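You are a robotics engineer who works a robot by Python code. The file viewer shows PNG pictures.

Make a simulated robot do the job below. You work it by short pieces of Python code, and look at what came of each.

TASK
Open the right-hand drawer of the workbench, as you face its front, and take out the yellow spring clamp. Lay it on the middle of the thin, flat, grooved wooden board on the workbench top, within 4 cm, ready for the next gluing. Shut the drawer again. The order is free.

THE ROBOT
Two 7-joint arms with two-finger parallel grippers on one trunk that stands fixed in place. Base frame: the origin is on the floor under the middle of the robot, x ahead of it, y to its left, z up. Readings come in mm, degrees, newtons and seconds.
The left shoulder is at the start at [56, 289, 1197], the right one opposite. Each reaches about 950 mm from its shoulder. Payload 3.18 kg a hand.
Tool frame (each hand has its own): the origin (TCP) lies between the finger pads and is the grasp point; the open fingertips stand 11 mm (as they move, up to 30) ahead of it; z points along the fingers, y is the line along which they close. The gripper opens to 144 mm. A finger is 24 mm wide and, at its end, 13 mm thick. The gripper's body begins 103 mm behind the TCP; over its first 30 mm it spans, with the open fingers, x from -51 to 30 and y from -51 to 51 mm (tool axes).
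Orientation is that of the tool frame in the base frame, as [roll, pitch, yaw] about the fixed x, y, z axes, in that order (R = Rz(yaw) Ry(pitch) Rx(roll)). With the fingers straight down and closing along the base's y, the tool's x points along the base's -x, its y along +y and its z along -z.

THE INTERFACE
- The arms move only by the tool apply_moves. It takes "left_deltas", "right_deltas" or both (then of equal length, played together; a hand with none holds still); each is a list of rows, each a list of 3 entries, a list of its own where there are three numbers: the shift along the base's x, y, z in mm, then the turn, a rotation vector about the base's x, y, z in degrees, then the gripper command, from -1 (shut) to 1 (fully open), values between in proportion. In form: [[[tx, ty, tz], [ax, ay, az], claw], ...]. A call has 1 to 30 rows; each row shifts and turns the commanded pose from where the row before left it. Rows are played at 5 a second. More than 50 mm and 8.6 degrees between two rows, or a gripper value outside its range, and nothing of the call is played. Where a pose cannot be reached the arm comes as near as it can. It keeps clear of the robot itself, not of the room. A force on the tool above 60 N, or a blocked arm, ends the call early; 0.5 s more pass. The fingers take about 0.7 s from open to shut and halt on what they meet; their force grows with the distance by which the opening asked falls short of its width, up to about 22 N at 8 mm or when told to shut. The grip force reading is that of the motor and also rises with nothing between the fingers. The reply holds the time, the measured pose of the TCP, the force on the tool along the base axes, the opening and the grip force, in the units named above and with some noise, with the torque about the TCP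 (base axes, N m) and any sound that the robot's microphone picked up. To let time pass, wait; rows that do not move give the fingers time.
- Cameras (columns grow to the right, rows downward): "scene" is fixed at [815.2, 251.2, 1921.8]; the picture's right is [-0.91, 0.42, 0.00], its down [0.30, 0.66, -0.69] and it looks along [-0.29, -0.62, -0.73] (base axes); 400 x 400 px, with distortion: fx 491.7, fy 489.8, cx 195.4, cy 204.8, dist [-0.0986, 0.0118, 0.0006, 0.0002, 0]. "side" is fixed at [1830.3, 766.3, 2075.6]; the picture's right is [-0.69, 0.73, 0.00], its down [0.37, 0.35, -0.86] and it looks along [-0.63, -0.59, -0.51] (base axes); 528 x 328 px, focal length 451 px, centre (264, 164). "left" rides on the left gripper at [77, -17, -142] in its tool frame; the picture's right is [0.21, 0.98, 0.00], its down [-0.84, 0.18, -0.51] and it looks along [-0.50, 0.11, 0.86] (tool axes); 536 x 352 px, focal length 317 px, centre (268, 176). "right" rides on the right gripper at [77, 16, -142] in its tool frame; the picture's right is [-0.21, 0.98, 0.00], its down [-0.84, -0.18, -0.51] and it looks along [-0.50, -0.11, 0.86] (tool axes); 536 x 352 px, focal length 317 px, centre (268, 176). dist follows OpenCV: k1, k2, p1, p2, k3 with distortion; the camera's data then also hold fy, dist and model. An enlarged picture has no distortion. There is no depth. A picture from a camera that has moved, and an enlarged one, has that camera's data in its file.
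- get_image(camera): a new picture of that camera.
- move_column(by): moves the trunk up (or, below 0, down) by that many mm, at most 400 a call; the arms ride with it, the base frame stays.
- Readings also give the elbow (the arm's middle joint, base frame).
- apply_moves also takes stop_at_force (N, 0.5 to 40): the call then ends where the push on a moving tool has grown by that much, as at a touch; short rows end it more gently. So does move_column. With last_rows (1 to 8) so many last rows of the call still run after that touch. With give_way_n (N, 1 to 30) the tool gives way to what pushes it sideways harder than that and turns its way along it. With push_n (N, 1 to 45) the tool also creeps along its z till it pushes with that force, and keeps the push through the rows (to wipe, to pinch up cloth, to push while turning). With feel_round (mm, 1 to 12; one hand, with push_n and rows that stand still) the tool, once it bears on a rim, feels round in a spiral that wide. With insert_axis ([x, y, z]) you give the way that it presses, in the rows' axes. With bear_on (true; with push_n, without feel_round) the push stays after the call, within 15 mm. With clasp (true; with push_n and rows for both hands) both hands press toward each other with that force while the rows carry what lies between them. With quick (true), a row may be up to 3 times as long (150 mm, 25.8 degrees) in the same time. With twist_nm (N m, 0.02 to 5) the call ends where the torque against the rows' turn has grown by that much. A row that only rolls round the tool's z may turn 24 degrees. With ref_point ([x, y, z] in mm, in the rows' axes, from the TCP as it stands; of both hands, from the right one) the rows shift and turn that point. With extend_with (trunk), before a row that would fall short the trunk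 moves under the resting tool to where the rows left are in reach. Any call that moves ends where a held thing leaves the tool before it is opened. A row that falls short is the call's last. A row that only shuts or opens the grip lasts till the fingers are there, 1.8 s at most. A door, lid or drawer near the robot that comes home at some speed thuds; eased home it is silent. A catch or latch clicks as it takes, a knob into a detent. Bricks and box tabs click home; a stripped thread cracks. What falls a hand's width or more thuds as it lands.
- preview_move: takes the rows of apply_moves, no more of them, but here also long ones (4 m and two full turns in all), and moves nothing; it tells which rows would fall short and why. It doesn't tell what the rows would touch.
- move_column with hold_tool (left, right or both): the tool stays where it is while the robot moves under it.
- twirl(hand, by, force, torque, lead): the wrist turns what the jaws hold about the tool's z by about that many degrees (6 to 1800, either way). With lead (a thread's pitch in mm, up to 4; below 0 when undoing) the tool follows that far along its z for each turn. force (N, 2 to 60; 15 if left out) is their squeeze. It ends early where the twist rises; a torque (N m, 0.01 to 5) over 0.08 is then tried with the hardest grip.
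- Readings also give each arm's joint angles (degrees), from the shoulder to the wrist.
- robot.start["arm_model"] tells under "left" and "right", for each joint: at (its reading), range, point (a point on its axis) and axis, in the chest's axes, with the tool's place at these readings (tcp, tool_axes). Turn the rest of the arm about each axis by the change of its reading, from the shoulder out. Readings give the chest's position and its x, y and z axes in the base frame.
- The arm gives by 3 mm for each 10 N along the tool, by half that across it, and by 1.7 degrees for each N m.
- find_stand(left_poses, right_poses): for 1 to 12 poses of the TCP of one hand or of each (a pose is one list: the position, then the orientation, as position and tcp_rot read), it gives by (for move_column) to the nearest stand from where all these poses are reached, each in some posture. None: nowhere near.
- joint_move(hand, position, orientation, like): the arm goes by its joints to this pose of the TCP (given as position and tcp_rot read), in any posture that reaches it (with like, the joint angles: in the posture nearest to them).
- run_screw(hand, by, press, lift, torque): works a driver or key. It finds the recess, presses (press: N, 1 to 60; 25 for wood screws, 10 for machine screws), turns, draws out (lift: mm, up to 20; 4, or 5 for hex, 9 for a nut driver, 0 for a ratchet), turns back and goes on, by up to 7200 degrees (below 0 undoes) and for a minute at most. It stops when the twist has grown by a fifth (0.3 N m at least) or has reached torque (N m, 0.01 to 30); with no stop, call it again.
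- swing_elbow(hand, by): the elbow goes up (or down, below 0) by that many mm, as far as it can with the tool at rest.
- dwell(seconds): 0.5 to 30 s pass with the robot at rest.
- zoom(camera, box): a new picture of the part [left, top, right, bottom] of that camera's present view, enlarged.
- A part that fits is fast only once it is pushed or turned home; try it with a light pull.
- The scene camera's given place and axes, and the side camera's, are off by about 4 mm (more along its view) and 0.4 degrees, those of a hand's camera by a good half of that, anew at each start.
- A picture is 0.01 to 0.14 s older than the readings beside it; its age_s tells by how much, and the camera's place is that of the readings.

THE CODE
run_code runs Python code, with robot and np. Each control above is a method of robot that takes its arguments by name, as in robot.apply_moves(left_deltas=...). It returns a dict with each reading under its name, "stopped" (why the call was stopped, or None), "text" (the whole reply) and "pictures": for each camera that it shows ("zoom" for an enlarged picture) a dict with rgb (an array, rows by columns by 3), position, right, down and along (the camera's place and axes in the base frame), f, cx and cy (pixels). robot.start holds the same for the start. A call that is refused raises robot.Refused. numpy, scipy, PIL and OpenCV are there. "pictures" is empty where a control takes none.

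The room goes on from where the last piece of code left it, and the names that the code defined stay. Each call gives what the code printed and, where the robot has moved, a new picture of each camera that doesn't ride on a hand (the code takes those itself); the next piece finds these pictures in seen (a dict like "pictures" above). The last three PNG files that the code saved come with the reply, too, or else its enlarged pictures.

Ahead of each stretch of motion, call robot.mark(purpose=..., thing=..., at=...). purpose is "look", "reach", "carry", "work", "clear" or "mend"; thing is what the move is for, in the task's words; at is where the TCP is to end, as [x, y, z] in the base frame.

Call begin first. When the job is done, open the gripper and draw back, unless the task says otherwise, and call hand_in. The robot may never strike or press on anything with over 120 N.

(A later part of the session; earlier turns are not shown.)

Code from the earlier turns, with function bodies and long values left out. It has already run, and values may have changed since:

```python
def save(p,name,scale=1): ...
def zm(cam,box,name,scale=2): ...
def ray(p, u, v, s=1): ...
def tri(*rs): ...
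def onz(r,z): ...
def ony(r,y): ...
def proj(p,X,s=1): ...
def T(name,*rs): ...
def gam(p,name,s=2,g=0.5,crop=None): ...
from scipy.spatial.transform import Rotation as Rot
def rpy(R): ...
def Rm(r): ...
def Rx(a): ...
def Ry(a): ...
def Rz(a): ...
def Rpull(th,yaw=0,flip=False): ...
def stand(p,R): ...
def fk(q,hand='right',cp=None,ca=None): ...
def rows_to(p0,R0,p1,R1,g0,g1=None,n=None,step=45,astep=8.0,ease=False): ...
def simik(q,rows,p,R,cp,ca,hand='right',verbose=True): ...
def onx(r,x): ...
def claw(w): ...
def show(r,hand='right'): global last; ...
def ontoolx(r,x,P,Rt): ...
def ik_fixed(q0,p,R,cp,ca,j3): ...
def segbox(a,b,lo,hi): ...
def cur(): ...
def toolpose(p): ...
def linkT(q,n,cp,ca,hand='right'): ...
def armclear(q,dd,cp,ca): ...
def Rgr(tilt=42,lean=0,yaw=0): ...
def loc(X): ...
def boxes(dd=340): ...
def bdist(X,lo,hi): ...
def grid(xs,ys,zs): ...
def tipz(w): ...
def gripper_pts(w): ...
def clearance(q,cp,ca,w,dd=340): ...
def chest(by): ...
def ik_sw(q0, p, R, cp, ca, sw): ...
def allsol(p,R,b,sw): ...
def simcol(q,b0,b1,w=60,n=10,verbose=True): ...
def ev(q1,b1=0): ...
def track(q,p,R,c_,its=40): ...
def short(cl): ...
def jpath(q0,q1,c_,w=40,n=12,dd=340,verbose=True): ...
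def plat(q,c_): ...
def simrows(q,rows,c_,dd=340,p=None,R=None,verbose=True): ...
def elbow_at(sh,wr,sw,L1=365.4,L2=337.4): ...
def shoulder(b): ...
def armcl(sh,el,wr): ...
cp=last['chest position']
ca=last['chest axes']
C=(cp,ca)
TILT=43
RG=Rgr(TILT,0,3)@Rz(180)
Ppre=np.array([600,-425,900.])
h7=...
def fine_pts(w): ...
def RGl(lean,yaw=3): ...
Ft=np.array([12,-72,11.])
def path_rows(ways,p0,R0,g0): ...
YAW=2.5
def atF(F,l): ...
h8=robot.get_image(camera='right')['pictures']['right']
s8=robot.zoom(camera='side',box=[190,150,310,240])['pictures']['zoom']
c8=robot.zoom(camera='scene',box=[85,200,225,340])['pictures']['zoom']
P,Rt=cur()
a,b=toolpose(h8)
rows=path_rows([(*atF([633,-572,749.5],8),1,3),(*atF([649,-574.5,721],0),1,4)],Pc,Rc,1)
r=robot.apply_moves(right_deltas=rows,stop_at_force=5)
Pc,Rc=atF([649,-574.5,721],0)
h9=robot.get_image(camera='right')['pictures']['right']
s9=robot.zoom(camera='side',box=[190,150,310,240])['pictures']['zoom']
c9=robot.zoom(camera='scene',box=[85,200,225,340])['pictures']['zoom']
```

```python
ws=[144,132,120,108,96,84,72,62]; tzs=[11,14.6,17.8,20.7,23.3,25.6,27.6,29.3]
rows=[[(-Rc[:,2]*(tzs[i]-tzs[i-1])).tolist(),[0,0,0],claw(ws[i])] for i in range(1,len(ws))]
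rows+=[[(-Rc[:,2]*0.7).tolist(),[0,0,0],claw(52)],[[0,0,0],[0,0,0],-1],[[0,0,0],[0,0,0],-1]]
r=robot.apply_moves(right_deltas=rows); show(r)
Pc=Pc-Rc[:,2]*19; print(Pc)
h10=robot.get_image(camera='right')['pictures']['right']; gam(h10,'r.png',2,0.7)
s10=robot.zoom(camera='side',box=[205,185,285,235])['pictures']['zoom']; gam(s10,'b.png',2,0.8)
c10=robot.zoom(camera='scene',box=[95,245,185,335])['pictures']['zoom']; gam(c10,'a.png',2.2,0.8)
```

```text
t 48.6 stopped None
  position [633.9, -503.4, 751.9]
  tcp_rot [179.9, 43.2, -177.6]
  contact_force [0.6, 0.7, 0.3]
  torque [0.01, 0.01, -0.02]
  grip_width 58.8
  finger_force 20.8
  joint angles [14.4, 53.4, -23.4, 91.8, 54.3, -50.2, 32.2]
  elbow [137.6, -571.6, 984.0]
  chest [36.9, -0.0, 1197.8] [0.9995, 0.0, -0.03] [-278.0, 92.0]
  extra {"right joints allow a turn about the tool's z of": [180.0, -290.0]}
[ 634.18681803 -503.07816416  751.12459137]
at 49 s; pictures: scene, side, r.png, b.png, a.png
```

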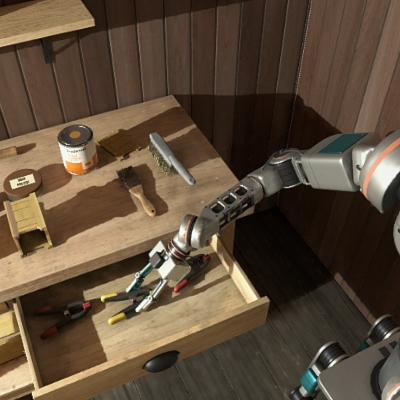

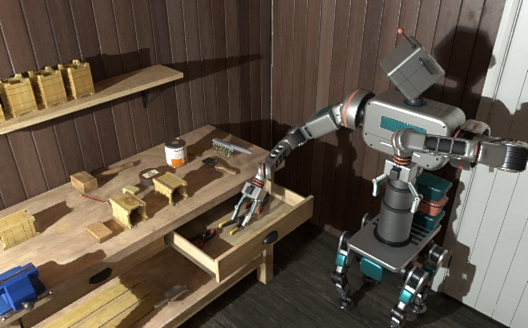

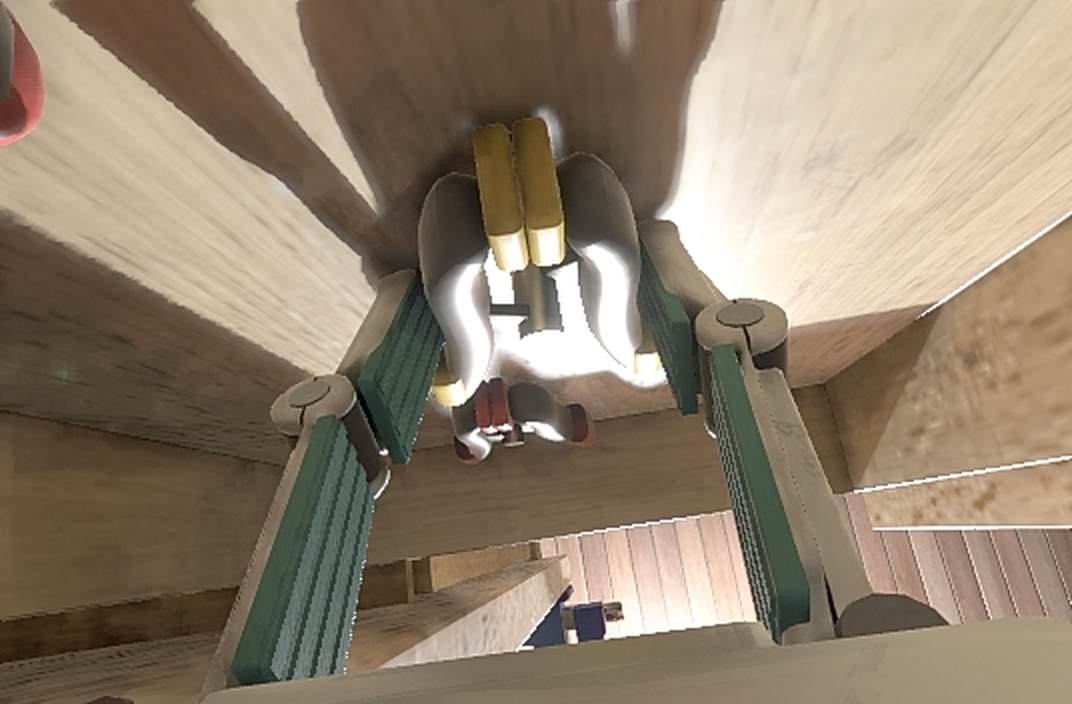

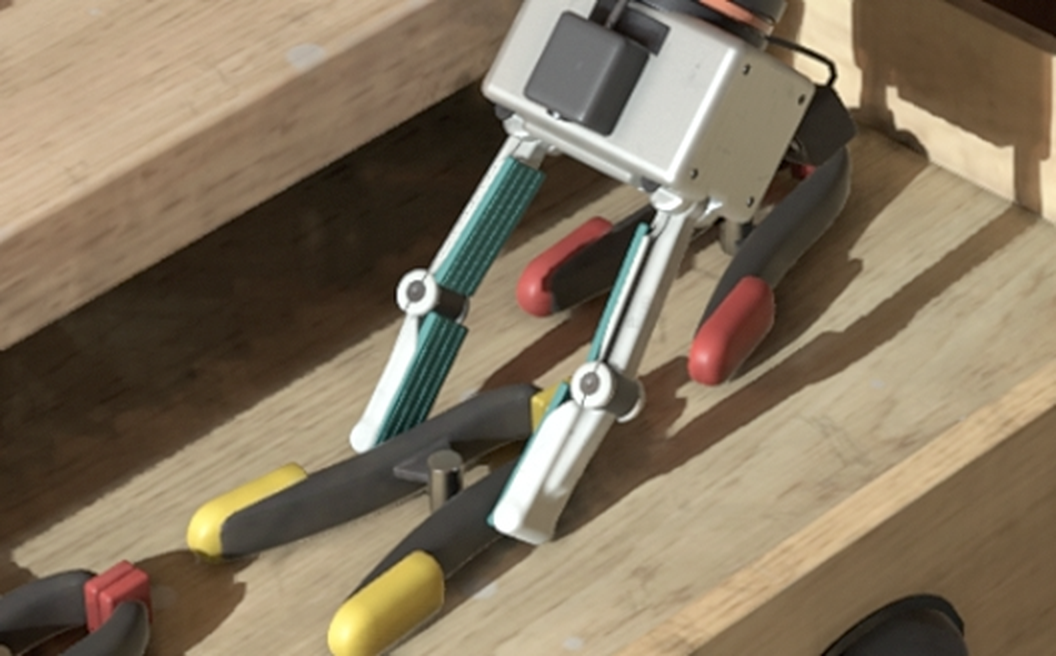

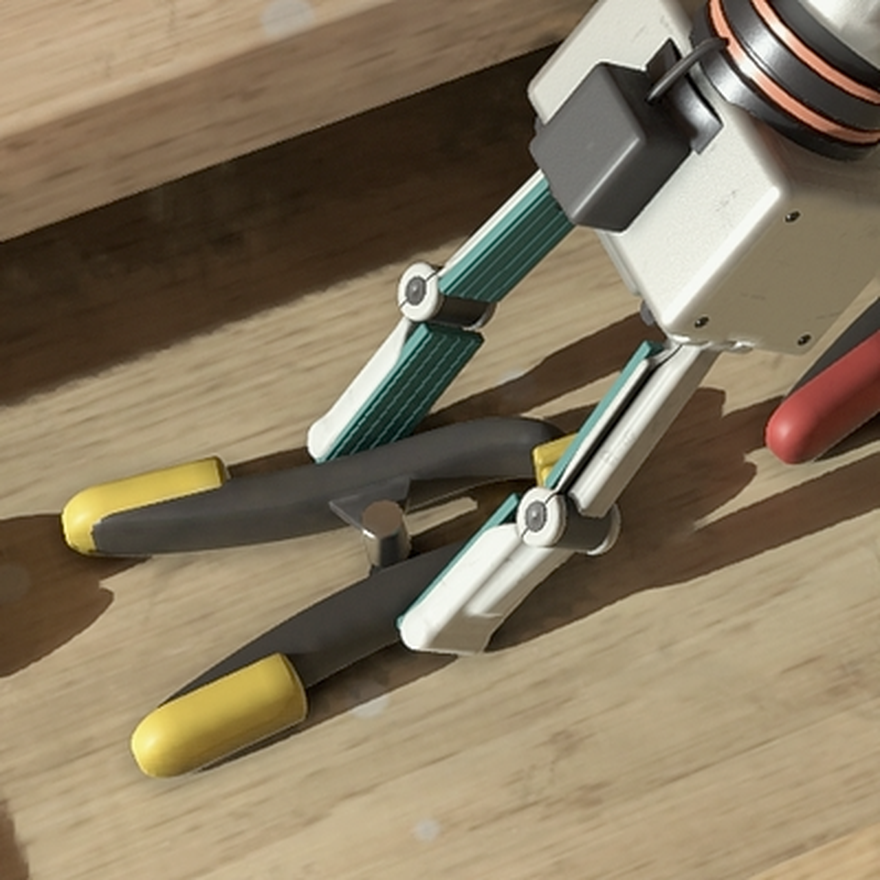

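```python
P,Rt=cur()
CL=[]
for n,a,b in [('pin',(382,516),(444,461)),('handle near',(160,744),(356,630)),('handle far',(88,522),(212,531))]:
    X,e=tri(ray(c10,*a,2.2),ray(s10,*b,2)); X=X+[-3,3.5,1]; CL.append(Rc.T@(X-Pc)); print(n,X,e,CL[-1].round(1))
CL=np.array(CL)
Bc=np.array([518.5,-996,885]); HD=-70
RP=Rgr(TILT,0,HD)@Rz(180)
mid=CL[0]+0.09*((CL[1]+CL[2])/2-CL[0])
Pp=Bc-RP@mid; Pp[2]=919.5; print(Pp)
hv=np.array([np.cos(np.radians(HD)),np.sin(np.radians(HD)),0])
from scipy.interpolate import PchipInterpolator
def smooth_rows(keys,g,R_of):
    # keys: (row index, x,y,z, extra...) 
    K=np.array(keys,float); f=PchipInterpolator(K[:,0],K[:,1:]); V=f(np.arange(int(K[-1,0])+1)); rows=[]
    for a,b in zip(V[:-1],V[1:]):
        rows.append([(b[:3]-a[:3]).tolist(),Rot.from_matrix(R_of(b[3:])@R_of(a[3:]).T).as_rotvec(degrees=True).tolist(),g(b[3:]) if callable(g) else g])
    return rows,V
keys=[(0,*Pc,YAW),(1,Pc[0],Pc[1]+2,Pc[2]+12,YAW),(3,630,-492,830,YAW),(6,615,-500,955,-2),(8,590,-555,1020,-14),(11,545,-675,1040,-38),(15,497,-845,1025,-68),(17,*(Pp-hv*48+[0,0,82]),HD),(19,*(Pp-hv*6+[0,0,45]),HD),(20,*(Pp+[0,0,28]),HD)]
rowsC,V=smooth_rows(keys,-1,lambda e:Rgr(TILT,0,e[0])@Rz(180))
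print(max(np.linalg.norm(r_[0]) for r_ in rowsC),max(np.linalg.norm(r_[1]) for r_ in rowsC))
def boxes(dd=340):
    yf=-634+dd
    return dict(top=([231,-1230,828],[2200,-576,878]),front=([344,yf-18,700],[972,yf,824]),
      side=([358,-640,700],[378,yf,803]),side2=([940,-640,700],[960,yf,803]),floor=([358,-1000,700],[960,yf,717]),cup=([610,yf,748],[706,yf+30,790]),
      leg=([268,-690,0],[345,-605,830]),brush=([380,-945,876],[428,-780,940]),bhandle=([380,-820,920],[416,-660,954]),tin=([604,-1008,876],[706,-906,1001]))
qe=simrows(np.array(last['right_joint angles']),rowsC+[[[0,0,-28],[0,0,0],claw(78)]],C)
for v in V:
    R=Rgr(TILT,0,v[3])@Rz(180); W=CL@R.T+v[:3]
    print(v.round(0),'handle-tin',round(np.linalg.norm(W[1,:2]-[655,-957])-50-14),'bench',round(bdist(W,*boxes()['top']).min()-14),end=' | ')
print(robot.preview_move(right_deltas=rowsC+[[[0,0,-30],[0,0,0],-1]])['text'])
```

```text
pin [ 653.4 -502.8  742. ] [1.3, 1.3] [-7.8 -0.6 19.8]
handle near [ 734.9 -463.6  733.5] [1.3, 1.3] [-62.8  35.   82.7]
handle far [ 731.5 -543.3  732.6] [1.1, 1.1] [-57.2 -44.4  78.7]
[ 510.35331827 -970.89252182  919.5       ]
45.57993125222524 9.319601482854504
[ 634. -501.  761.] [ 15.  54. -23.  93.  55. -52.  34.] [ 135. -577.  986.] 68 upper:83(top) fore:37(top) wrist:23(top) body:17(top) fing:14(floor)
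[ 632. -496.  790.] [ 15.  56. -22.  97.  57. -56.  37.] [ 134. -584.  997.] 68 upper:91(top) fore:57(top) wrist:41(top) body:23(top) fing:42(top)
[ 630. -492.  828.] [ 16.  59. -21. 102.  60. -61.  40.] [ 135. -595. 1013.] 69 upper:104(top) fore:80(top) wrist:69(top) body:28(top) fing:45(top)
[ 626. -493.  869.] [ 18.  62. -20. 106.  64. -66.  44.] [ 135. -605. 1032.] 70 upper:120(top) fore:103(bhandle) wrist:102(top) body:52(top) fing:55(top)
[ 621. -496.  913.] [ 20.  65. -18. 110.  68. -71.  49.] [ 137. -615. 1053.] 70 upper:137(top) fore:124(bhandle) wrist:142(top) body:93(top) fing:67(top)
[ 615. -500.  953.] [ 23.  68. -18. 112.  72. -77.  54.] [ 138. -622. 1072.] 70 upper:154(top) fore:147(bhandle) wrist:176(bhandle) body:128(top) fing:77(top)
[ 604. -521.  992.] [ 25.  72. -16. 114.  76. -82.  61.] [ 133. -632. 1098.] 72 upper:178(top) fore:172(bhandle) wrist:193(bhandle) body:158(top) fing:93(top)
[ 590. -555. 1018.] [ 25.  77. -14. 115.  78. -85.  68.] [ 121. -641. 1125.] 74 upper:208(top) fore:194(bhandle) wrist:200(bhandle) body:157(bhandle) fing:110(top)
[ 575. -591. 1029.] [ 22.  82. -12. 115.  78. -85.  75.] [ 106. -648. 1152.] 79 upper:239(top) fore:209(bhandle) wrist:197(bhandle) body:149(bhandle) fing:121(top)
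[ 559. -633. 1036.] [ 18.  88. -11. 113.  79. -83.  82.] [  92. -652. 1187.] 85 upper:277(top) fore:221(bhandle) wrist:192(bhandle) body:143(bhandle) fing:128(top)
[ 545. -675. 1038.] [ 16.  93. -13. 110.  79. -81.  88.] [  83. -652. 1219.] 92 upper:307(top) fore:224(bhandle) wrist:185(bhandle) body:139(bhandle) fing:128(bhandle)
[ 530. -717. 1037.] [ 15.  95. -14. 107.  79. -83.  94.] [  81. -652. 1227.] 94 upper:314(top) fore:219(bhandle) wrist:177(bhandle) body:126(bhandle) fing:117(bhandle)
[ 515. -760. 1034.] [ 14.  93. -12. 102.  78. -89.  99.] [  84. -652. 1215.] 92 upper:304(top) fore:210(bhandle) wrist:171(bhandle) body:113(bhandle) fing:105(brush)
[ 503. -803. 1029.] [ 15.  88.  -9.  95.  77. -96. 101.] [  92. -652. 1185.] 85 upper:275(top) fore:199(bhandle) wrist:166(bhandle) body:102(bhandle) fing:90(brush)
[ 497. -845. 1023.] [ 19.  83.  -9.  88.  73. -97.  97.] [ 100. -650. 1161.] 79 upper:250(top) fore:188(bhandle) wrist:161(bhandle) body:97(bhandle) fing:81(brush)
[ 495. -889. 1014.] [ 24.  80.  -9.  79.  69. -94.  89.] [ 112. -646. 1142.] 74 upper:228(top) fore:175(bhandle) wrist:152(bhandle) body:88(bhandle) fing:73(brush)
[ 494. -926. 1000.] [ 29.  76. -11.  70.  64. -89.  81.] [ 127. -640. 1127.] 69 upper:208(top) fore:160(bhandle) wrist:138(bhandle) body:74(bhandle) fing:65(brush)
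[ 500. -950.  982.] [ 35.  72. -13.  62.  59. -85.  74.] [ 147. -633. 1113.] 64 upper:188(top) fore:142(bhandle) wrist:122(bhandle) body:59(bhandle) fing:61(brush)
[ 508. -965.  963.] [ 40.  69. -15.  55.  55. -80.  69.] [ 167. -624. 1104.] 60 upper:173(top) fore:125(bhandle) wrist:107(bhandle) body:47(bhandle) fing:54(brush)
[ 510. -971.  946.] [ 40.  67. -16.  52.  53. -77.  67.] [ 174. -621. 1099.] 60 upper:167(top) fore:111(bhandle) wrist:93(bhandle) body:37(bhandle) fing:38(top)
[ 510. -971.  918.] [ 39.  66. -16.  50.  51. -73.  67.] [ 174. -618. 1090.] 62 upper:158(top) fore:89(bhandle) wrist:68(bhandle) body:20(brush) fing:11(top)
[ 634. -503.  751.    2.] handle-tin 436 bench 87 | [ 634. -501.  763.    2.] handle-tin 438 bench 76 | [ 633. -496.  792.    2.] handle-tin 443 bench 54 | [ 630. -492.  830.    2.] handle-tin 446 bench 33 | [ 626. -493.  871.    2.] handle-tin 444 bench 28 | [ 622. -496.  915.    0.] handle-tin 438 bench 27 | [ 615. -500.  955.   -2.] handle-tin 429 bench 51 | [ 604. -521.  994.   -7.] handle-tin 398 bench 83 | [ 590. -555. 1020.  -14.] handle-tin 349 bench 109 | [ 575. -591. 1030.  -22.] handle-tin 298 bench 120 | [ 560. -633. 1037.  -30.] handle-tin 240 bench 127 | [ 545. -675. 1040.  -38.] handle-tin 183 bench 129 | [ 530. -717. 1039.  -47.] handle-tin 128 bench 128 | [ 516. -760. 1036.  -56.] handle-tin 78 bench 125 | [ 503. -803. 1031.  -64.] handle-tin 44 bench 120 | [ 497. -845. 1025.  -68.] handle-tin 28 bench 114 | [ 495. -889. 1015.  -69.] handle-tin 29 bench 105 | [ 494. -926. 1002.  -70.] handle-tin 43 bench 91 | [ 500. -950.  984.  -70.] handle-tin 52 bench 73 | [ 508. -965.  964.  -70.] handle-tin 57 bench 54 | [ 510. -971.  948.  -70.] handle-tin 61 bench 37 | every row is in reach
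at 49 s; pictures: scene, side
```

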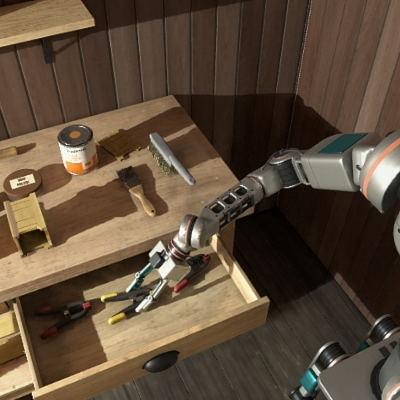

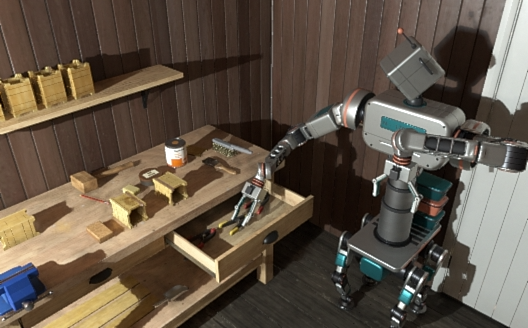

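```python
keys=[(0,*Pc,YAW),(1,Pc[0],Pc[1]+2,Pc[2]+8,YAW),(4,630,-490,830,YAW),(7,615,-498,955,-2),(9,590,-552,1020,-13),(12,545,-665,1040,-36),(17,493,-848,1025,-68),(19,*(Pp-hv*48+[0,0,82]),HD),(21,*(Pp-hv*8+[0,0,47]),HD),(23,*(Pp+[0,0,24]),HD)]
rowsC,V=smooth_rows(keys,-1,lambda e:Rgr(TILT,0,e[0])@Rz(180))
print(max(np.linalg.norm(r_[0]) for r_ in rowsC),max(np.linalg.norm(r_[1]) for r_ in rowsC))
robot.mark(purpose='carry',thing='yellow spring clamp',at=Pp.round(0).tolist())
r=robot.apply_moves(right_deltas=rowsC); show(r)
Pc=Pp+[0,0,24]; Rc=RP
h11=robot.get_image(camera='right')['pictures']['right']; gam(h11,'r.png',2,0.8)
s11=robot.zoom(camera='side',box=[160,115,248,170])['pictures']['zoom']; gam(s11,'b.png',2,0.7)
c11=robot.zoom(camera='scene',box=[80,95,160,175])['pictures']['zoom']; gam(c11,'a.png',2.2,0.7)
```

```text
45.80191162956759 8.104161138312767
t 53.7 stopped None
  position [506.6, -971.0, 942.9]
  tcp_rot [179.9, 42.9, 110.2]
  contact_force [0.0, -0.2, -1.7]
  torque [0.02, -0.01, 0.04]
  grip_width 58.8
  finger_force 20.7
  joint angles [38.9, 67.2, -14.1, 52.2, 52.8, -76.8, 66.4]
  elbow [170.0, -619.6, 1097.1]
  chest [36.9, -0.1, 1197.8] [0.9995, 0.0, -0.03] [-278.0, 92.0]
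  extra {"right joints allow a turn about the tool's z of": [170.0, -240.0]}
at 54 s; pictures: scene, side, r.png, b.png, a.png
```

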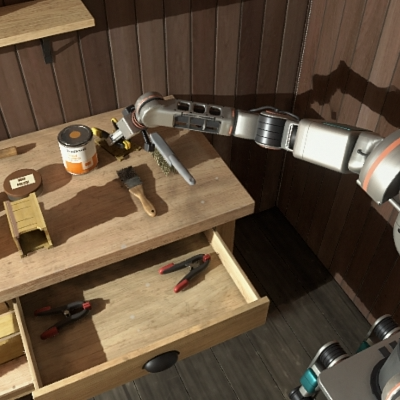

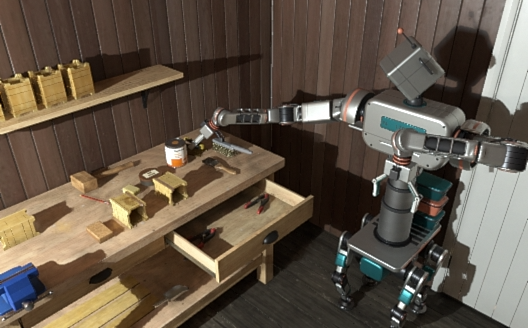

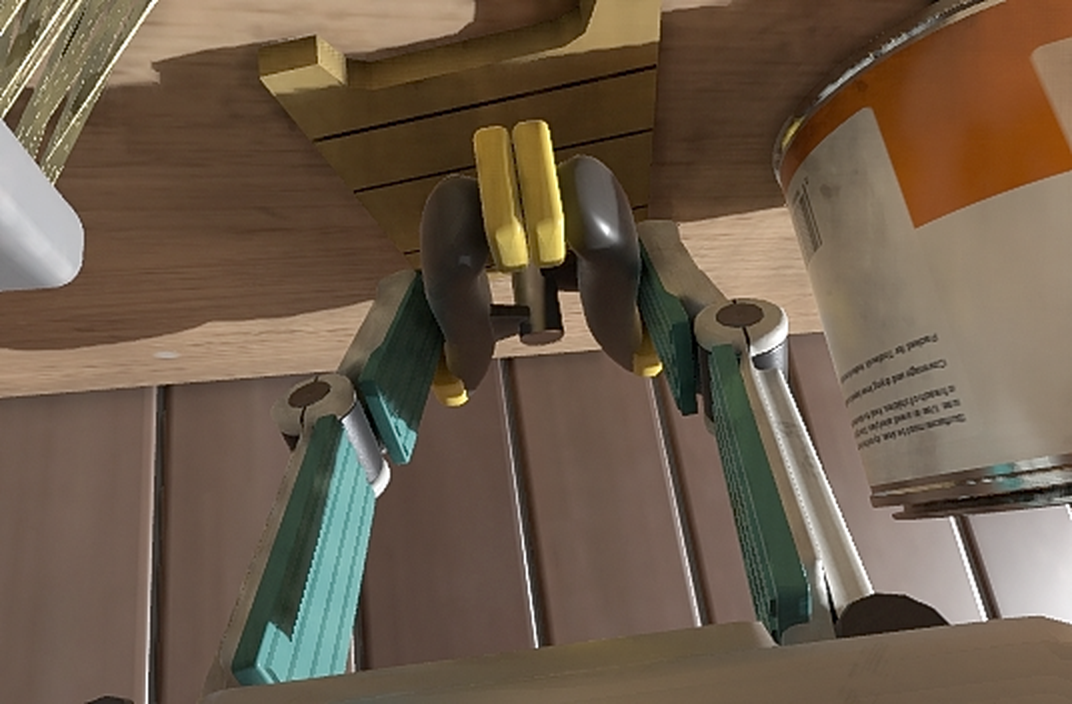

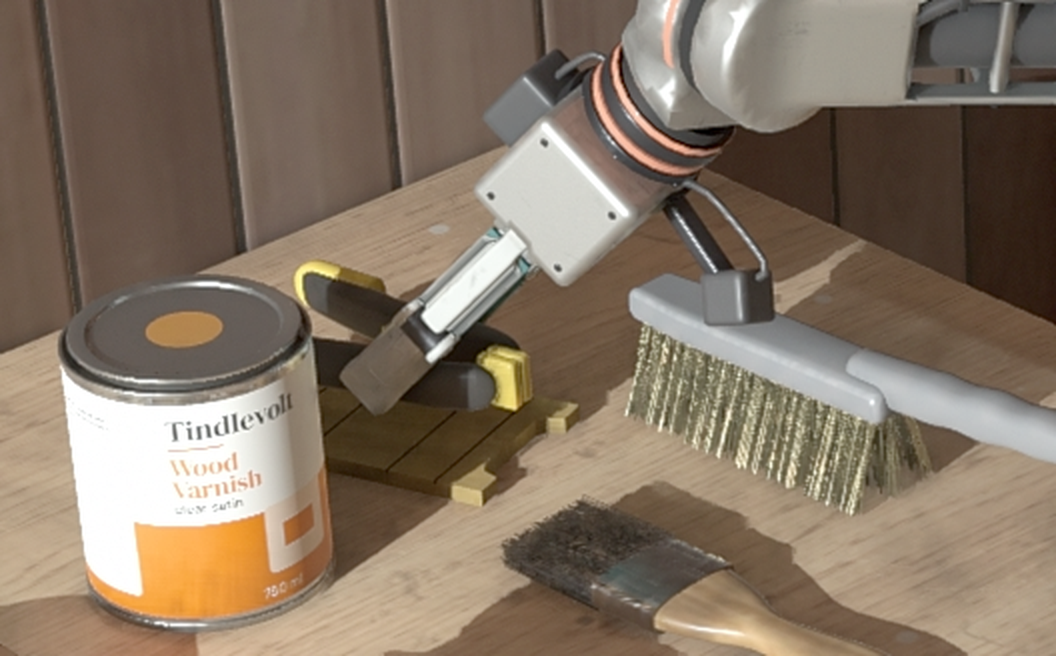

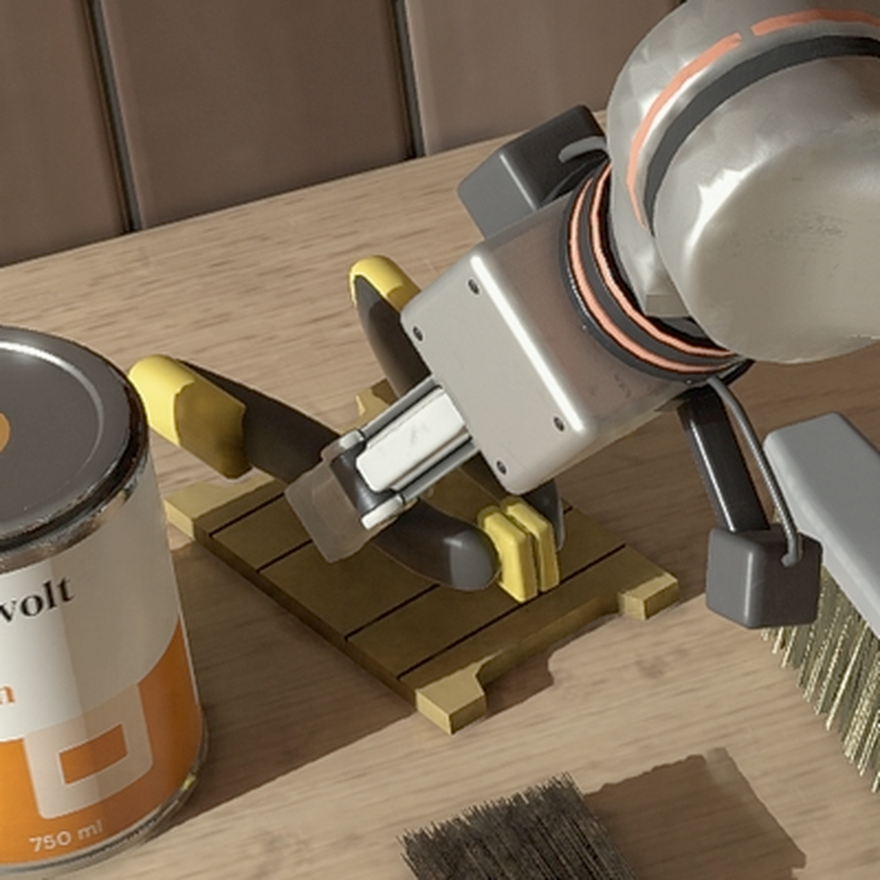

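```python
T('ear corner',ray(h11,260,79,2),ray(c11,677,579,2.2),ray(s11,578,404,2))
for z in (884,886):
    G=[onz(ray(h11,*uv,2),z) for uv in [(260,79),(314,140),(657,66),(355,191),(653,130)]]
    lat=np.array([-hv[1],hv[0],0])
    print(z,[((g_-Bc)@hv).round(1) for g_ in G],[((g_-Bc)@lat).round(1) for g_ in G])
print(toolpose(h11)[0],Pc)
T('jaw top',ray(c11,513,515,2.2),ray(s11,503,357,2))
T('far handle',ray(c11,373,281,2.2),ray(s11,315,283,2))
print((CL@Rc.T+Pc).round(1))
```

```text
ear corner all (array([ 449.6, -956.3,  878.7]), [4.3, 5.0, 0.9]) | pairs [array([  433.1, -1026.7,   817.9]), array([ 445.5, -958.9,  875.5]), array([ 456.5, -947.9,  886.5])]
884 [np.float64(-70.2), np.float64(-46.4), np.float64(-45.0), np.float64(-20.3), np.float64(-18.6)] [np.float64(-50.3), np.float64(-49.5), np.float64(40.9), np.float64(-49.6), np.float64(40.6)]
886 [np.float64(-72.3), np.float64(-48.9), np.float64(-47.6), np.float64(-23.3), np.float64(-21.6)] [np.float64(-49.1), np.float64(-48.3), np.float64(40.4), np.float64(-48.5), np.float64(40.1)]
[ 508.00291883 -970.16005223  941.96406336] [ 510.35331827 -970.89252182  943.5       ]
jaw top all (array([ 506.8, -936.8,  935.6]), [2.5, 2.5]) | pairs 
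far handle all (array([  505. , -1076.1,   923.6]), [3.2, 3.2]) | pairs 
[[  516.4  -989.1   934.4]
 [  578.3 -1055.1   925.9]
 [  501.3 -1075.8   925. ]]
at 54 s; pictures: none, as the robot has not moved
```

```python
rows=[[(-lat*1.0+[0,0,-8]).tolist(),[0,0,0],-1]]*2+[[[0,0,-4],[0,0,0],-1]]+[[[0,0,-2],[0,0,0],-1]]*5
r=robot.apply_moves(right_deltas=rows,stop_at_force=3); show(r)
h12=robot.get_image(camera='right')['pictures']['right']; gam(h12,'r.png',2,0.8)
s12=robot.zoom(camera='side',box=[160,115,248,170])['pictures']['zoom']; gam(s12,'b.png',2,0.7)
c12=robot.zoom(camera='scene',box=[80,95,160,175])['pictures']['zoom']; gam(c12,'a.png',2.2,0.7)
```

```text
t 56.3 stopped stopped in row 8 (right hand): the force on the tool changed by as much as was asked; the commanded pose now lies on the row's line, as far along as the tool got
  position [508.4, -972.1, 917.7]
  tcp_rot [-179.9, 43.1, 110.3]
  contact_force [0.4, -0.2, 0.5]
  torque [-0.03, -0.01, 0.0]
  grip_width 58.8
  finger_force 21.3
  joint angles [37.6, 65.9, -14.5, 50.3, 51.1, -73.2, 65.9]
  elbow [172.6, -618.7, 1090.5]
  chest [36.9, 0.1, 1197.7] [0.9995, 0.0, -0.0301] [-278.0, 92.0]
  extra {"right joints allow a turn about the tool's z of": [170.0, -240.0], 'stopped in row 8 (right hand)': "the force on the tool changed by as much as was asked; the commanded pose now lies on the row's line, as far along as the tool got"}
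at 56 s; pictures: scene, side, r.png, b.png, a.png
```

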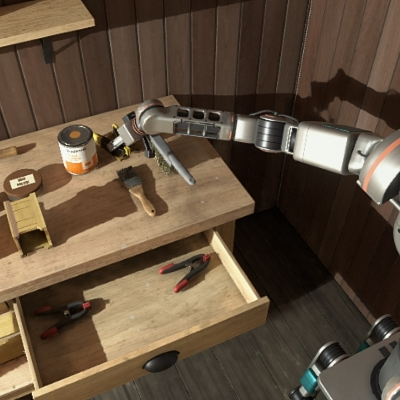

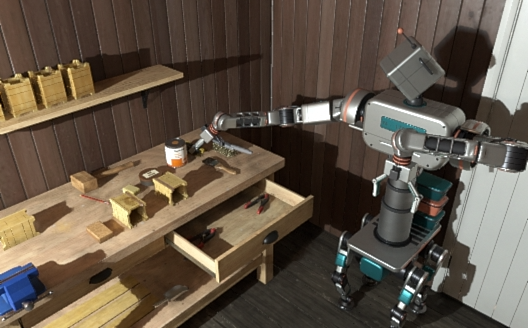

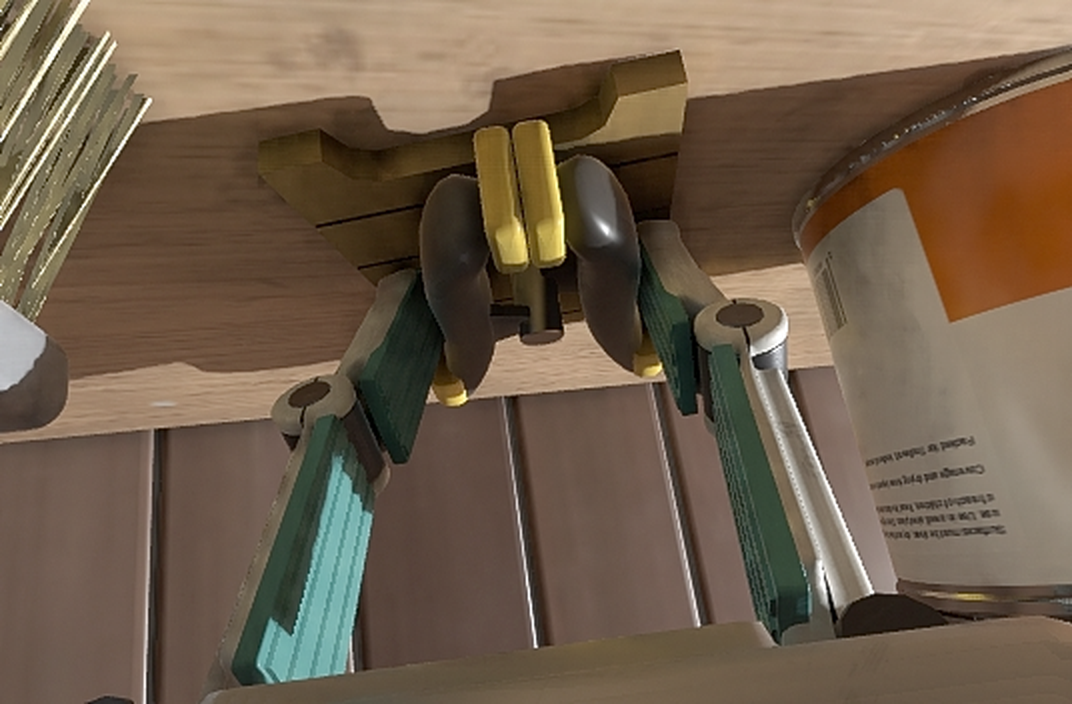

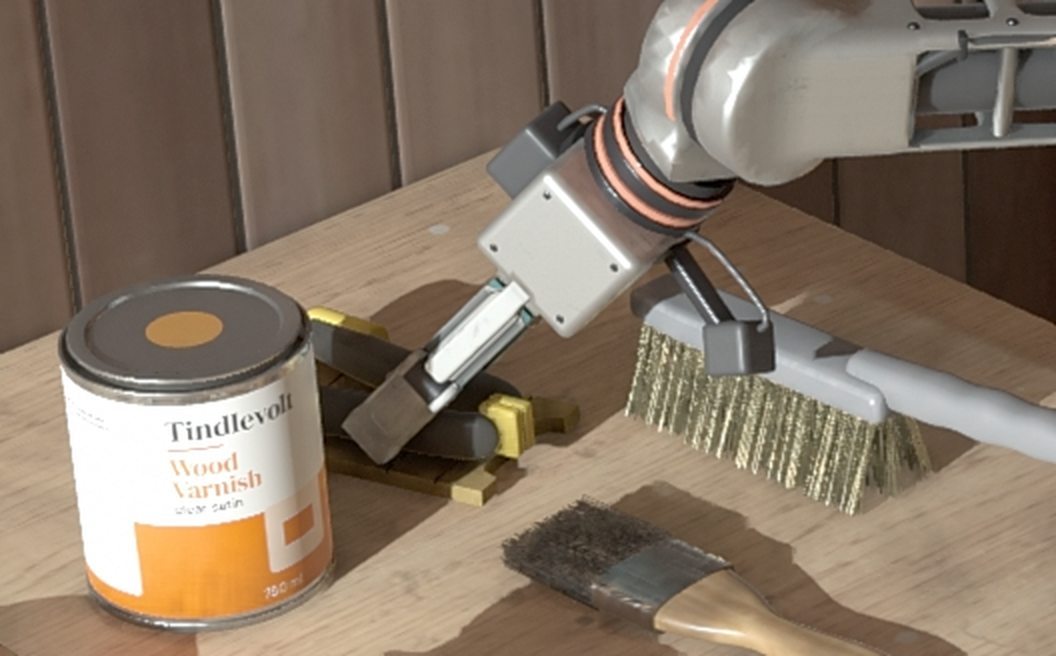

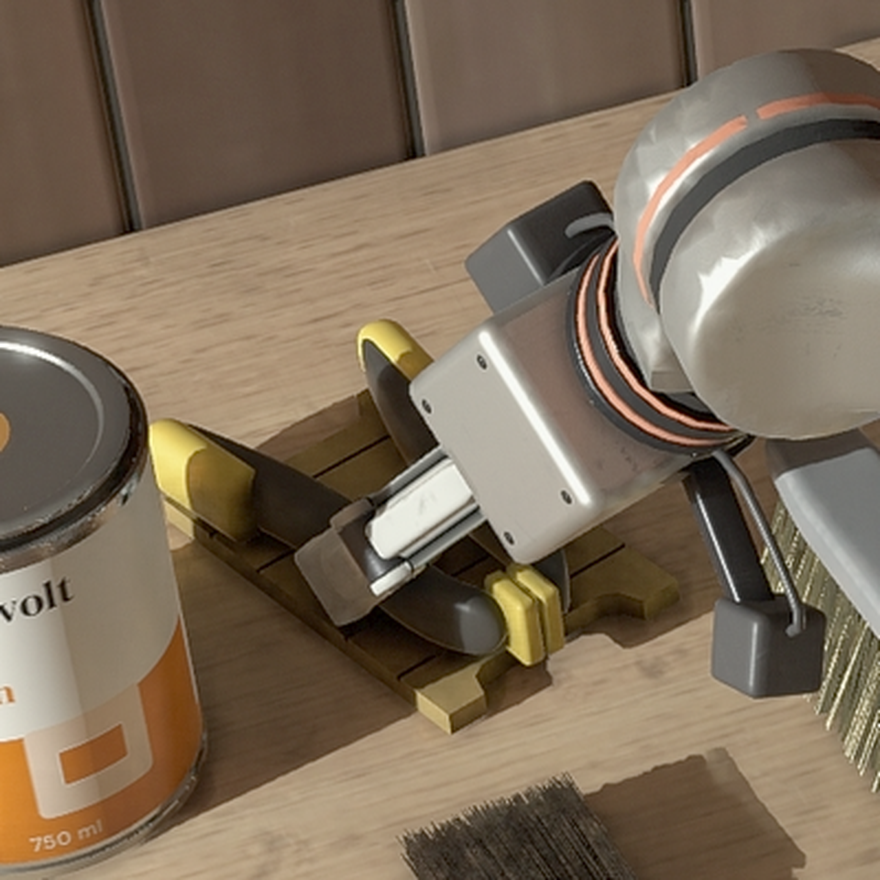

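```python
P,Rt=cur()
def Rof(e): return Rgr(e[1],0,e[0])@Rz(180)
def plan(h0,h1,tl,xt,zt,verbose=False):
    R0_=Rof([h0,tl]); Ps=np.array([xt,-294+22,zt])-R0_[:,2]*31
    keys=[(0,*P,-69.7,43,78),(2,P[0]-2,P[1]+6,P[2]+50,-69.7,43,78),(4,500,-915,1015,-69,44,70),(11,515,-620,1015,(h0-70)/2,52,30),(17,Ps[0]-12,-360,965,h0,tl-4,0),(20,Ps[0]-6,-250,895,h0,tl,0),(22,Ps[0]-3,-222,825,h0,tl,0),(24,*Ps,h0,tl,0)]
    rows,V=smooth_rows(keys,lambda e:claw(e[2]),Rof)
    q=simrows(np.array(last['right_joint angles']),rows,C,verbose=verbose)
    print((h0,h1,tl,xt,zt),'max',round(max(np.linalg.norm(r_[0]) for r_ in rows)),'start',q.round(0),short(clearance(q,cp,ca,0)))
    for f in np.linspace(0,1,7):
        R=Rof([h0+(h1-h0)*f,tl]); p=np.array([xt,-294-340*f+6,zt])-R[:,2]*31
        q=track(q,p,R,C)
        if verbose or f==1: print('   push',round(f,2),q.round(0),fk(q,'right',cp,ca)[2][3].round(0),short(clearance(q,cp,ca,0,340*(1-f))))
    return rows,V
for a in [(-70,-70,65,570,760),(-60,-60,68,570,755),(-55,-70,65,570,760),(-50,-70,65,570,760),(-60,-60,68,750,755)]:
    plan(*a)
```

```text
(-70, -70, 65, 570, 760) max 47 start [  69.    8. -112.   76.  113. -165.  222.] upper:159(front) fore:127(front) wrist:163(front) body:108(front) fing:14(front)
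   push 1.0 [  66.   52. -106.   90.   55. -116.  171.] [ 275. -559. 1083.] upper:133(bhandle) fore:90(top) wrist:87(top) body:32(top) fing:0(front)
(-60, -60, 68, 570, 755) max 47 start [  66.   11. -113.   83.  104. -167.  221.] upper:145(front) fore:104(front) wrist:151(front) body:94(front) fing:13(front)
   push 1.0 [  73.   54. -121.   95.   45. -109.  174.] [ 274. -567. 1104.] upper:144(bhandle) fore:79(top) wrist:76(top) body:19(top) fing:0(front)
(-55, -70, 65, 570, 760) max 47 start [  63.   17. -106.   91.   95. -168.  214.] upper:137(front) fore:90(front) wrist:139(front) body:83(front) fing:11(front)
   push 1.0 [  69.   52. -110.   90.   56. -115.  172.] [ 280. -557. 1090.] upper:135(bhandle) fore:92(top) wrist:87(top) body:32(top) fing:0(front)
(-50, -70, 65, 570, 760) max 47 start [  47.   21.  -87.   95.   65. -163.  189.] upper:91(front) fore:46(front) wrist:129(front) body:74(front) fing:11(front)
   push 1.0 [  60.   53.  -97.   90.   52. -117.  168.] [ 262. -562. 1066.] upper:127(top) fore:84(top) wrist:87(top) body:32(top) fing:0(front)
(-60, -60, 68, 750, 755) max 66 start [  60.  -10.  -87.   22.   34. -103.  148.] upper:152(front) fore:148(front) wrist:127(cup) body:74(cup) fing:13(front)
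   push 1.0 [ 62.  33. -92.  48.  30. -82. 139.] [ 335. -460. 1034.] upper:132(top) fore:105(top) wrist:76(top) body:19(top) fing:0(front)
at 56 s; pictures: none, as the robot has not moved
```

```python
def plan(h0,h1,tl,xt=657,zt=763,verbose=False):
    R0_=Rof([h0,tl]); Ps=np.array([xt,-266+24,zt])-R0_[:,2]*31
    keys=[(0,*P,-69.7,43,78),(2,P[0]-2,P[1]+6,P[2]+50,-69.7,43,78),(4,500,-915,1015,-69,44,70),(11,535,-625,1015,(h0-70)/2,52,30),(18,Ps[0]-25,-345,950,h0,tl-3,0),(21,Ps[0]-10,-240,875,h0,tl,0),(23,Ps[0]-4,-212,810,h0,tl,0),(25,*Ps,h0,tl,0)]
    rows,V=smooth_rows(keys,lambda e:claw(e[2]),Rof)
    q=simrows(np.array(last['right_joint angles']),rows,C,verbose=verbose)
    print((h0,h1,tl,xt,zt),'max',round(max(np.linalg.norm(r_[0]) for r_ in rows)),'start',q.round(0),short(clearance(q,cp,ca,0)))
    for f in np.linspace(0,1,7):
        R=Rof([h0+(h1-h0)*f,tl]); p=np.array([xt,-266-340*f+6,zt])-R[:,2]*31
        q=track(q,p,R,C)
        if verbose or f in(0.5,1): print('   push',round(f,2),q.round(0),fk(q,'right',cp,ca)[2][3].round(0),short(clearance(q,cp,ca,0,340*(1-f))))
    return rows,V
for a in [(-65,-65,65),(-58,-58,65),(-55,-55,60),(-50,-50,68)]:
    plan(*a)
rowsD,VD=plan(-57,-57,63,verbose=True)
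print(robot.preview_move(right_deltas=rowsD+[[[0,-180,0],[0,0,0],-1]]*2)['text'])
```

```text
(-65, -65, 65, 657, 763) max 47 start [  57.    1.  -85.   56.   60. -144.  177.] upper:106(front) fore:108(front) wrist:168(cup) body:123(cup) fing:13(cup)
   push 0.5 [  59.   27.  -89.   76.   56. -132.  169.] [ 340. -429. 1013.] upper:130(front) fore:127(front) wrist:152(cup) body:108(cup) fing:0(cup)
   push 1.0 [  63.   44.  -96.   76.   46. -106.  156.] [ 303. -520. 1056.] upper:125(top) fore:105(top) wrist:108(top) body:52(top) fing:0(cup)
(-58, -58, 65, 657, 763) max 47 start [  53.    6.  -82.   66.   52. -142.  171.] upper:86(front) fore:84(front) wrist:162(cup) body:117(cup) fing:12(cup)
   push 0.5 [  56.   32.  -88.   83.   48. -127.  163.] [ 322. -455. 1008.] upper:116(top) fore:113(front) wrist:146(cup) body:101(front) fing:0(cup)
   push 1.0 [  61.   49.  -95.   82.   38. -101.  151.] [ 281. -542. 1058.] upper:121(top) fore:91(top) wrist:97(top) body:40(top) fing:0(cup)
(-55, -55, 60, 657, 763) max 47 start [  52.   10.  -79.   73.   51. -140.  165.] upper:85(front) fore:81(front) wrist:158(cup) body:109(front) fing:10(cup)
   push 0.5 [  55.   36.  -84.   88.   47. -122.  156.] [ 311. -475. 1012.] upper:106(top) fore:113(front) wrist:143(cup) body:93(front) fing:0(cup)
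   push 1.0 [ 59.  52. -89.  86.  37. -95. 143.] [ 264. -558. 1062.] upper:123(top) fore:88(top) wrist:83(top) body:28(top) fing:0(cup)
(-50, -50, 68, 657, 763) max 47 start [  46.   10.  -77.   74.   33. -136.  158.] upper:59(front) fore:52(front) wrist:157(cup) body:106(front) fing:11(cup)
   push 0.5 [  49.   36.  -81.   88.   32. -120.  153.] [ 289. -475.  986.] upper:85(top) fore:86(front) wrist:141(cup) body:89(front) fing:0(cup)
   push 1.0 [ 53.  53. -88.  86.  24. -94. 146.] [ 249. -559. 1044.] upper:105(top) fore:69(top) wrist:84(top) body:29(top) fing:0(cup)
[ 508. -970.  943.] [ 38.  67. -14.  53.  53. -77.  67.] [ 170. -621. 1096.] 60 upper:165(top) fore:109(bhandle) wrist:89(bhandle) body:32(bhandle) fing:25(brush)
[ 507. -966.  967.] [ 39.  69. -13.  55.  55. -81.  68.] [ 165. -625. 1104.] 59 upper:173(top) fore:128(bhandle) wrist:111(bhandle) body:48(bhandle) fing:38(tin)
[ 503. -947.  997.] [ 35.  72. -11.  63.  59. -87.  73.] [ 149. -632. 1113.] 62 upper:187(top) fore:151(bhandle) wrist:136(bhandle) body:72(bhandle) fing:44(tin)
[ 500. -915. 1014.] [ 28.  75.  -8.  73.  64. -92.  81.] [ 127. -640. 1125.] 67 upper:206(top) fore:167(bhandle) wrist:151(bhandle) body:86(bhandle) fing:49(tin)
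[ 501. -881. 1014.] [ 21.  78.  -6.  81.  66. -94.  89.] [ 112. -644. 1134.] 73 upper:221(top) fore:170(bhandle) wrist:149(bhandle) body:84(bhandle) fing:52(tin)
[ 504. -843. 1014.] [ 16.  80.  -5.  89.  68. -97.  98.] [ 103. -647. 1142.] 77 upper:231(top) fore:170(bhandle) wrist:147(bhandle) body:81(bhandle) fing:61(brush)
[ 509. -801. 1014.] [  16.   80.   -6.   97.   68. -103.  105.] [ 103. -647. 1140.] 78 upper:229(top) fore:168(bhandle) wrist:144(bhandle) body:80(bhandle) fing:67(brush)
[ 514. -757. 1014.] [  19.   77.   -9.  103.   68. -111.  112.] [ 111. -643. 1124.] 75 upper:212(top) fore:167(bhandle) wrist:145(bhandle) body:95(bhandle) fing:74(brush)
[ 521. -711. 1014.] [  23.   73.  -12.  109.   69. -120.  119.] [ 126. -635. 1102.] 72 upper:185(top) fore:165(bhandle) wrist:156(bhandle) body:106(bhandle) fing:81(bhandle)
[ 528. -667. 1014.] [  27.   68.  -16.  113.   70. -131.  125.] [ 147. -622. 1078.] 67 upper:155(top) fore:161(top) wrist:176(bhandle) body:119(bhandle) fing:87(bhandle)
[ 535. -625. 1014.] [  31.   62.  -20.  117.   72. -141.  132.] [ 171. -605. 1054.] 63 upper:124(top) fore:131(top) wrist:201(bhandle) body:145(bhandle) fing:101(bhandle)
[ 544. -584. 1013.] [  34.   56.  -23.  118.   74. -152.  140.] [ 196. -583. 1031.] 59 upper:95(top) fore:102(top) wrist:229(bhandle) body:174(bhandle) fing:107(top)
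[ 556. -543. 1007.] [  36.   49.  -25.  119.   76. -163.  147.] [ 221. -553. 1005.] 54 upper:68(top) fore:75(top) wrist:244(top) body:188(front) fing:102(top)
[ 569. -502.  999.] [  36.   41.  -27.  118.   76. -171.  151.] [ 242. -515.  978.] 48 upper:55(top) fore:62(top) wrist:239(front) body:167(front) fing:106(top)
[ 583. -461.  989.] [  37.   34.  -30.  116.   73. -175.  153.] [ 259. -481.  961.] 44 upper:64(top) fore:71(top) wrist:220(front) body:151(front) fing:123(top)
[ 597. -421.  977.] [  39.   30.  -35.  113.   69. -176.  156.] [ 274. -454.  954.] 43 upper:82(top) fore:89(top) wrist:205(front) body:137(front) fing:149(top)
[ 608. -383.  964.] [  41.   26.  -40.  109.   66. -176.  158.] [ 287. -428.  949.] 43 upper:101(side) fore:108(side) wrist:193(front) body:130(front) fing:139(front)
[ 617. -345.  949.] [  42.   21.  -44.  105.   63. -176.  161.] [ 297. -400.  945.] 42 upper:93(side) fore:96(front) wrist:188(front) body:135(front) fing:109(front)
[ 623. -305.  930.] [  43.   17.  -49.  100.   60. -175.  164.] [ 306. -373.  943.] 42 upper:77(front) fore:80(front) wrist:186(front) body:136(front) fing:81(front)
[ 628. -267.  903.] [  45.   14.  -56.   93.   58. -172.  168.] [ 315. -349.  945.] 44 upper:68(front) fore:74(front) wrist:188(front) body:132(front) fing:55(front)
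[ 632. -240.  874.] [  47.   11.  -62.   87.   57. -167.  170.] [ 325. -332.  953.] 49 upper:70(front) fore:76(front) wrist:190(front) body:134(front) fing:39(front)
[ 635. -221.  840.] [  50.    9.  -70.   80.   56. -159.  171.] [ 335. -320.  962.] 54 upper:77(front) fore:82(front) wrist:189(front) body:137(front) fing:32(cup)
[ 638. -212.  809.] [  52.    8.  -76.   74.   54. -151.  171.] [ 341. -309.  968.] 59 upper:82(front) fore:85(front) wrist:181(cup) body:133(front) fing:25(cup)
[ 640. -213.  790.] [  53.    7.  -79.   71.   53. -145.  170.] [ 343. -306.  971.] 63 upper:85(front) fore:85(front) wrist:171(cup) body:125(front) fing:17(cup)
[ 642. -219.  777.] [  53.    8.  -81.   69.   52. -142.  169.] [ 344. -307.  972.] 65 upper:86(front) fore:83(front) wrist:161(cup) body:115(front) fing:11(cup)
(-57, -57, 63, 657, 763) max 47 start [  53.    8.  -81.   69.   52. -142.  169.] upper:86(front) fore:83(front) wrist:161(cup) body:115(front) fing:11(cup)
   push 0.0 [  53.   11.  -81.   72.   52. -141.  169.] [ 343. -325.  973.] upper:87(front) fore:79(front) wrist:145(cup) body:98(front) fing:0(cup)
   push 0.17 [  53.   19.  -82.   78.   52. -138.  167.] [ 338. -376.  980.] upper:94(front) fore:85(front) wrist:145(cup) body:98(front) fing:0(cup)
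   push 0.33 [  55.   26.  -84.   82.   50. -132.  164.] [ 330. -422.  994.] upper:108(front) fore:97(front) wrist:145(cup) body:98(front) fing:0(cup)
   push 0.5 [  56.   33.  -86.   85.   48. -125.  161.] [ 319. -462. 1010.] upper:113(top) fore:113(front) wrist:145(cup) body:98(front) fing:0(cup)
   push 0.67 [  57.   40.  -89.   86.   45. -117.  157.] [ 305. -497. 1028.] upper:108(top) fore:114(top) wrist:145(cup) body:98(front) fing:0(cup)
   push 0.83 [  59.   45.  -91.   86.   41. -108.  152.] [ 290. -526. 1045.] upper:113(top) fore:107(top) wrist:145(cup) body:92(top) fing:0(cup)
   push 1.0 [ 60.  50. -93.  84.  38. -99. 148.] [ 275. -548. 1060.] upper:122(top) fore:90(top) wrist:92(top) body:36(top) fing:0(cup)
right hand would fall short: row 16, 17, 18, 19, 20, 21, 22, 23, 24, 25, 26, 27 (row 16: joint 3, 7 at its end (1 is at the shoulder); short by 34.0 mm and 1.0 degrees; another posture of the arm reaches the last pose; with extend_with the robot looks for a place from which the rows are in reach)
at 56 s; pictures: scene, side
```

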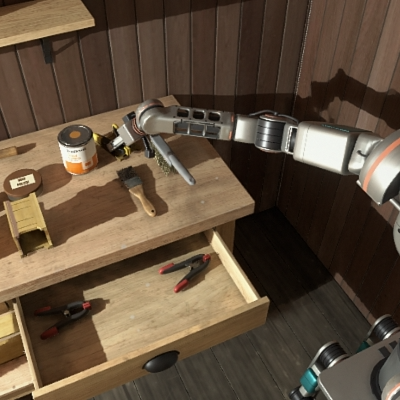

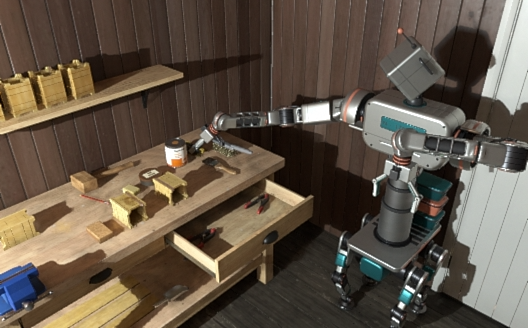

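```python
def Rof(e): return Rgr(e[1],0,e[0])@Rz(180+(e[3] if len(e)>3 else 0))
def plan(hm,h0,h1,tl,roll,xt=657,zt=763,verbose=False):
    R0_=Rof([h0,tl,0,roll]); Ps=np.array([xt,-266+26,zt])-R0_[:,2]*31
    keys=[(0,*P,-69.7,43,78,0),(2,P[0]-2,P[1]+6,P[2]+50,-69.7,43,78,0),(4,500,-915,1015,-68,43,70,0),(7,522,-790,1020,-56,43,50,roll*.1),(12,590,-590,1000,hm,44,20,roll*.4),(18,Ps[0]-6,-345,935,(hm+h0)/2,(tl+44)/2,0,roll*.8),(21,Ps[0]-3,-240,870,h0,tl-2,0,roll),(23,Ps[0]-1,-214,812,h0,tl,0,roll),(25,*Ps,h0,tl,0,roll)]
    rows,V=smooth_rows(keys,lambda e:claw(e[2]),Rof)
    q=np.array(last['right_joint angles']); Q=[]; m=999
    for i,v in enumerate(V[1:]):
        q=track(q,v[:3],Rof(v[3:]),C); Q.append(q); cl=clearance(q,cp,ca,v[5]); m=min(m,cl['upper'][0],cl['fore'][0])
        if verbose: print(v.round(0),q.round(0),short(cl))
    qs_=q.copy()
    for f in np.linspace(0,1,7):
        R=Rof([h0+(h1-h0)*f,tl,0,roll]); p=np.array([xt,-266-340*f+8,zt])-R[:,2]*31
        q=track(q,p,R,C); Q.append(q); cl=clearance(q,cp,ca,0,340*(1-f)); m=min(m,cl['upper'][0],cl['fore'][0])
        if verbose: print('   push',round(f,2),q.round(0),short(cl))
    Q=np.array(Q); b_,f_=gripper_pts(0)
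    print((hm,h0,h1,tl,roll),'row max',round(max(np.linalg.norm(r_[0]) for r_ in rows)),round(max(np.linalg.norm(r_[1]) for r_ in rows),1),'start',qs_.round(0),'maxJ6,7',abs(Q[:,5:]).max(0).round(0),'minJ2',Q[:,1].min().round(0),'arm',m,'end hand-top',bdist(np.vstack([b_,f_,fine_pts(0)])@R.T+p,*boxes(0)['top']).min().round(0))
    return rows,V
for a in [(-35,-55,-55,60,-30),(-35,-55,-55,60,-15),(-35,-50,-50,63,-20),(-40,-58,-58,58,-25),(-40,-60,-60,58,-40),(-35,-45,-60,58,-20)]:
    rows,V=plan(*a); print('   ',robot.preview_move(right_deltas=rows+[[[0,-180,0],[0,0,(a[2]-a[1])/2],-1]]*2)['text'])
```

```text
(-35, -55, -55, 60, -30) row max 45 6.9 start [  45.    8.  -67.   73.   36. -137.  125.] maxJ6,7 [154. 125.] minJ2 7.0 arm 55 end hand-top 10.0
    every row is in reach
(-35, -55, -55, 60, -15) row max 45 6.2 start [  44.    7.  -65.   73.   33. -137.  138.] maxJ6,7 [153. 138.] minJ2 7.0 arm 51 end hand-top 13.0
    every row is in reach
(-35, -50, -50, 63, -20) row max 45 6.4 start [  43.   10.  -68.   77.   29. -133.  130.] maxJ6,7 [148. 130.] minJ2 9.0 arm 44 end hand-top 13.0
    every row is in reach
(-40, -58, -58, 58, -25) row max 45 5.4 start [  47.    7.  -67.   71.   41. -140.  133.] maxJ6,7 [159. 134.] minJ2 6.0 arm 58 end hand-top 10.0
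    every row is in reach
(-40, -60, -60, 58, -40) row max 45 6.1 start [  48.    6.  -68.   68.   45. -141.  122.] maxJ6,7 [162. 122.] minJ2 5.0 arm 61 end hand-top 11.0
    every row is in reach
(-35, -45, -60, 58, -20) row max 45 6.4 start [  43.   14.  -68.   85.   32. -129.  124.] maxJ6,7 [145. 124.] minJ2 14.0 arm 50 end hand-top 12.0
    every row is in reach
at 56 s; pictures: scene, side
```

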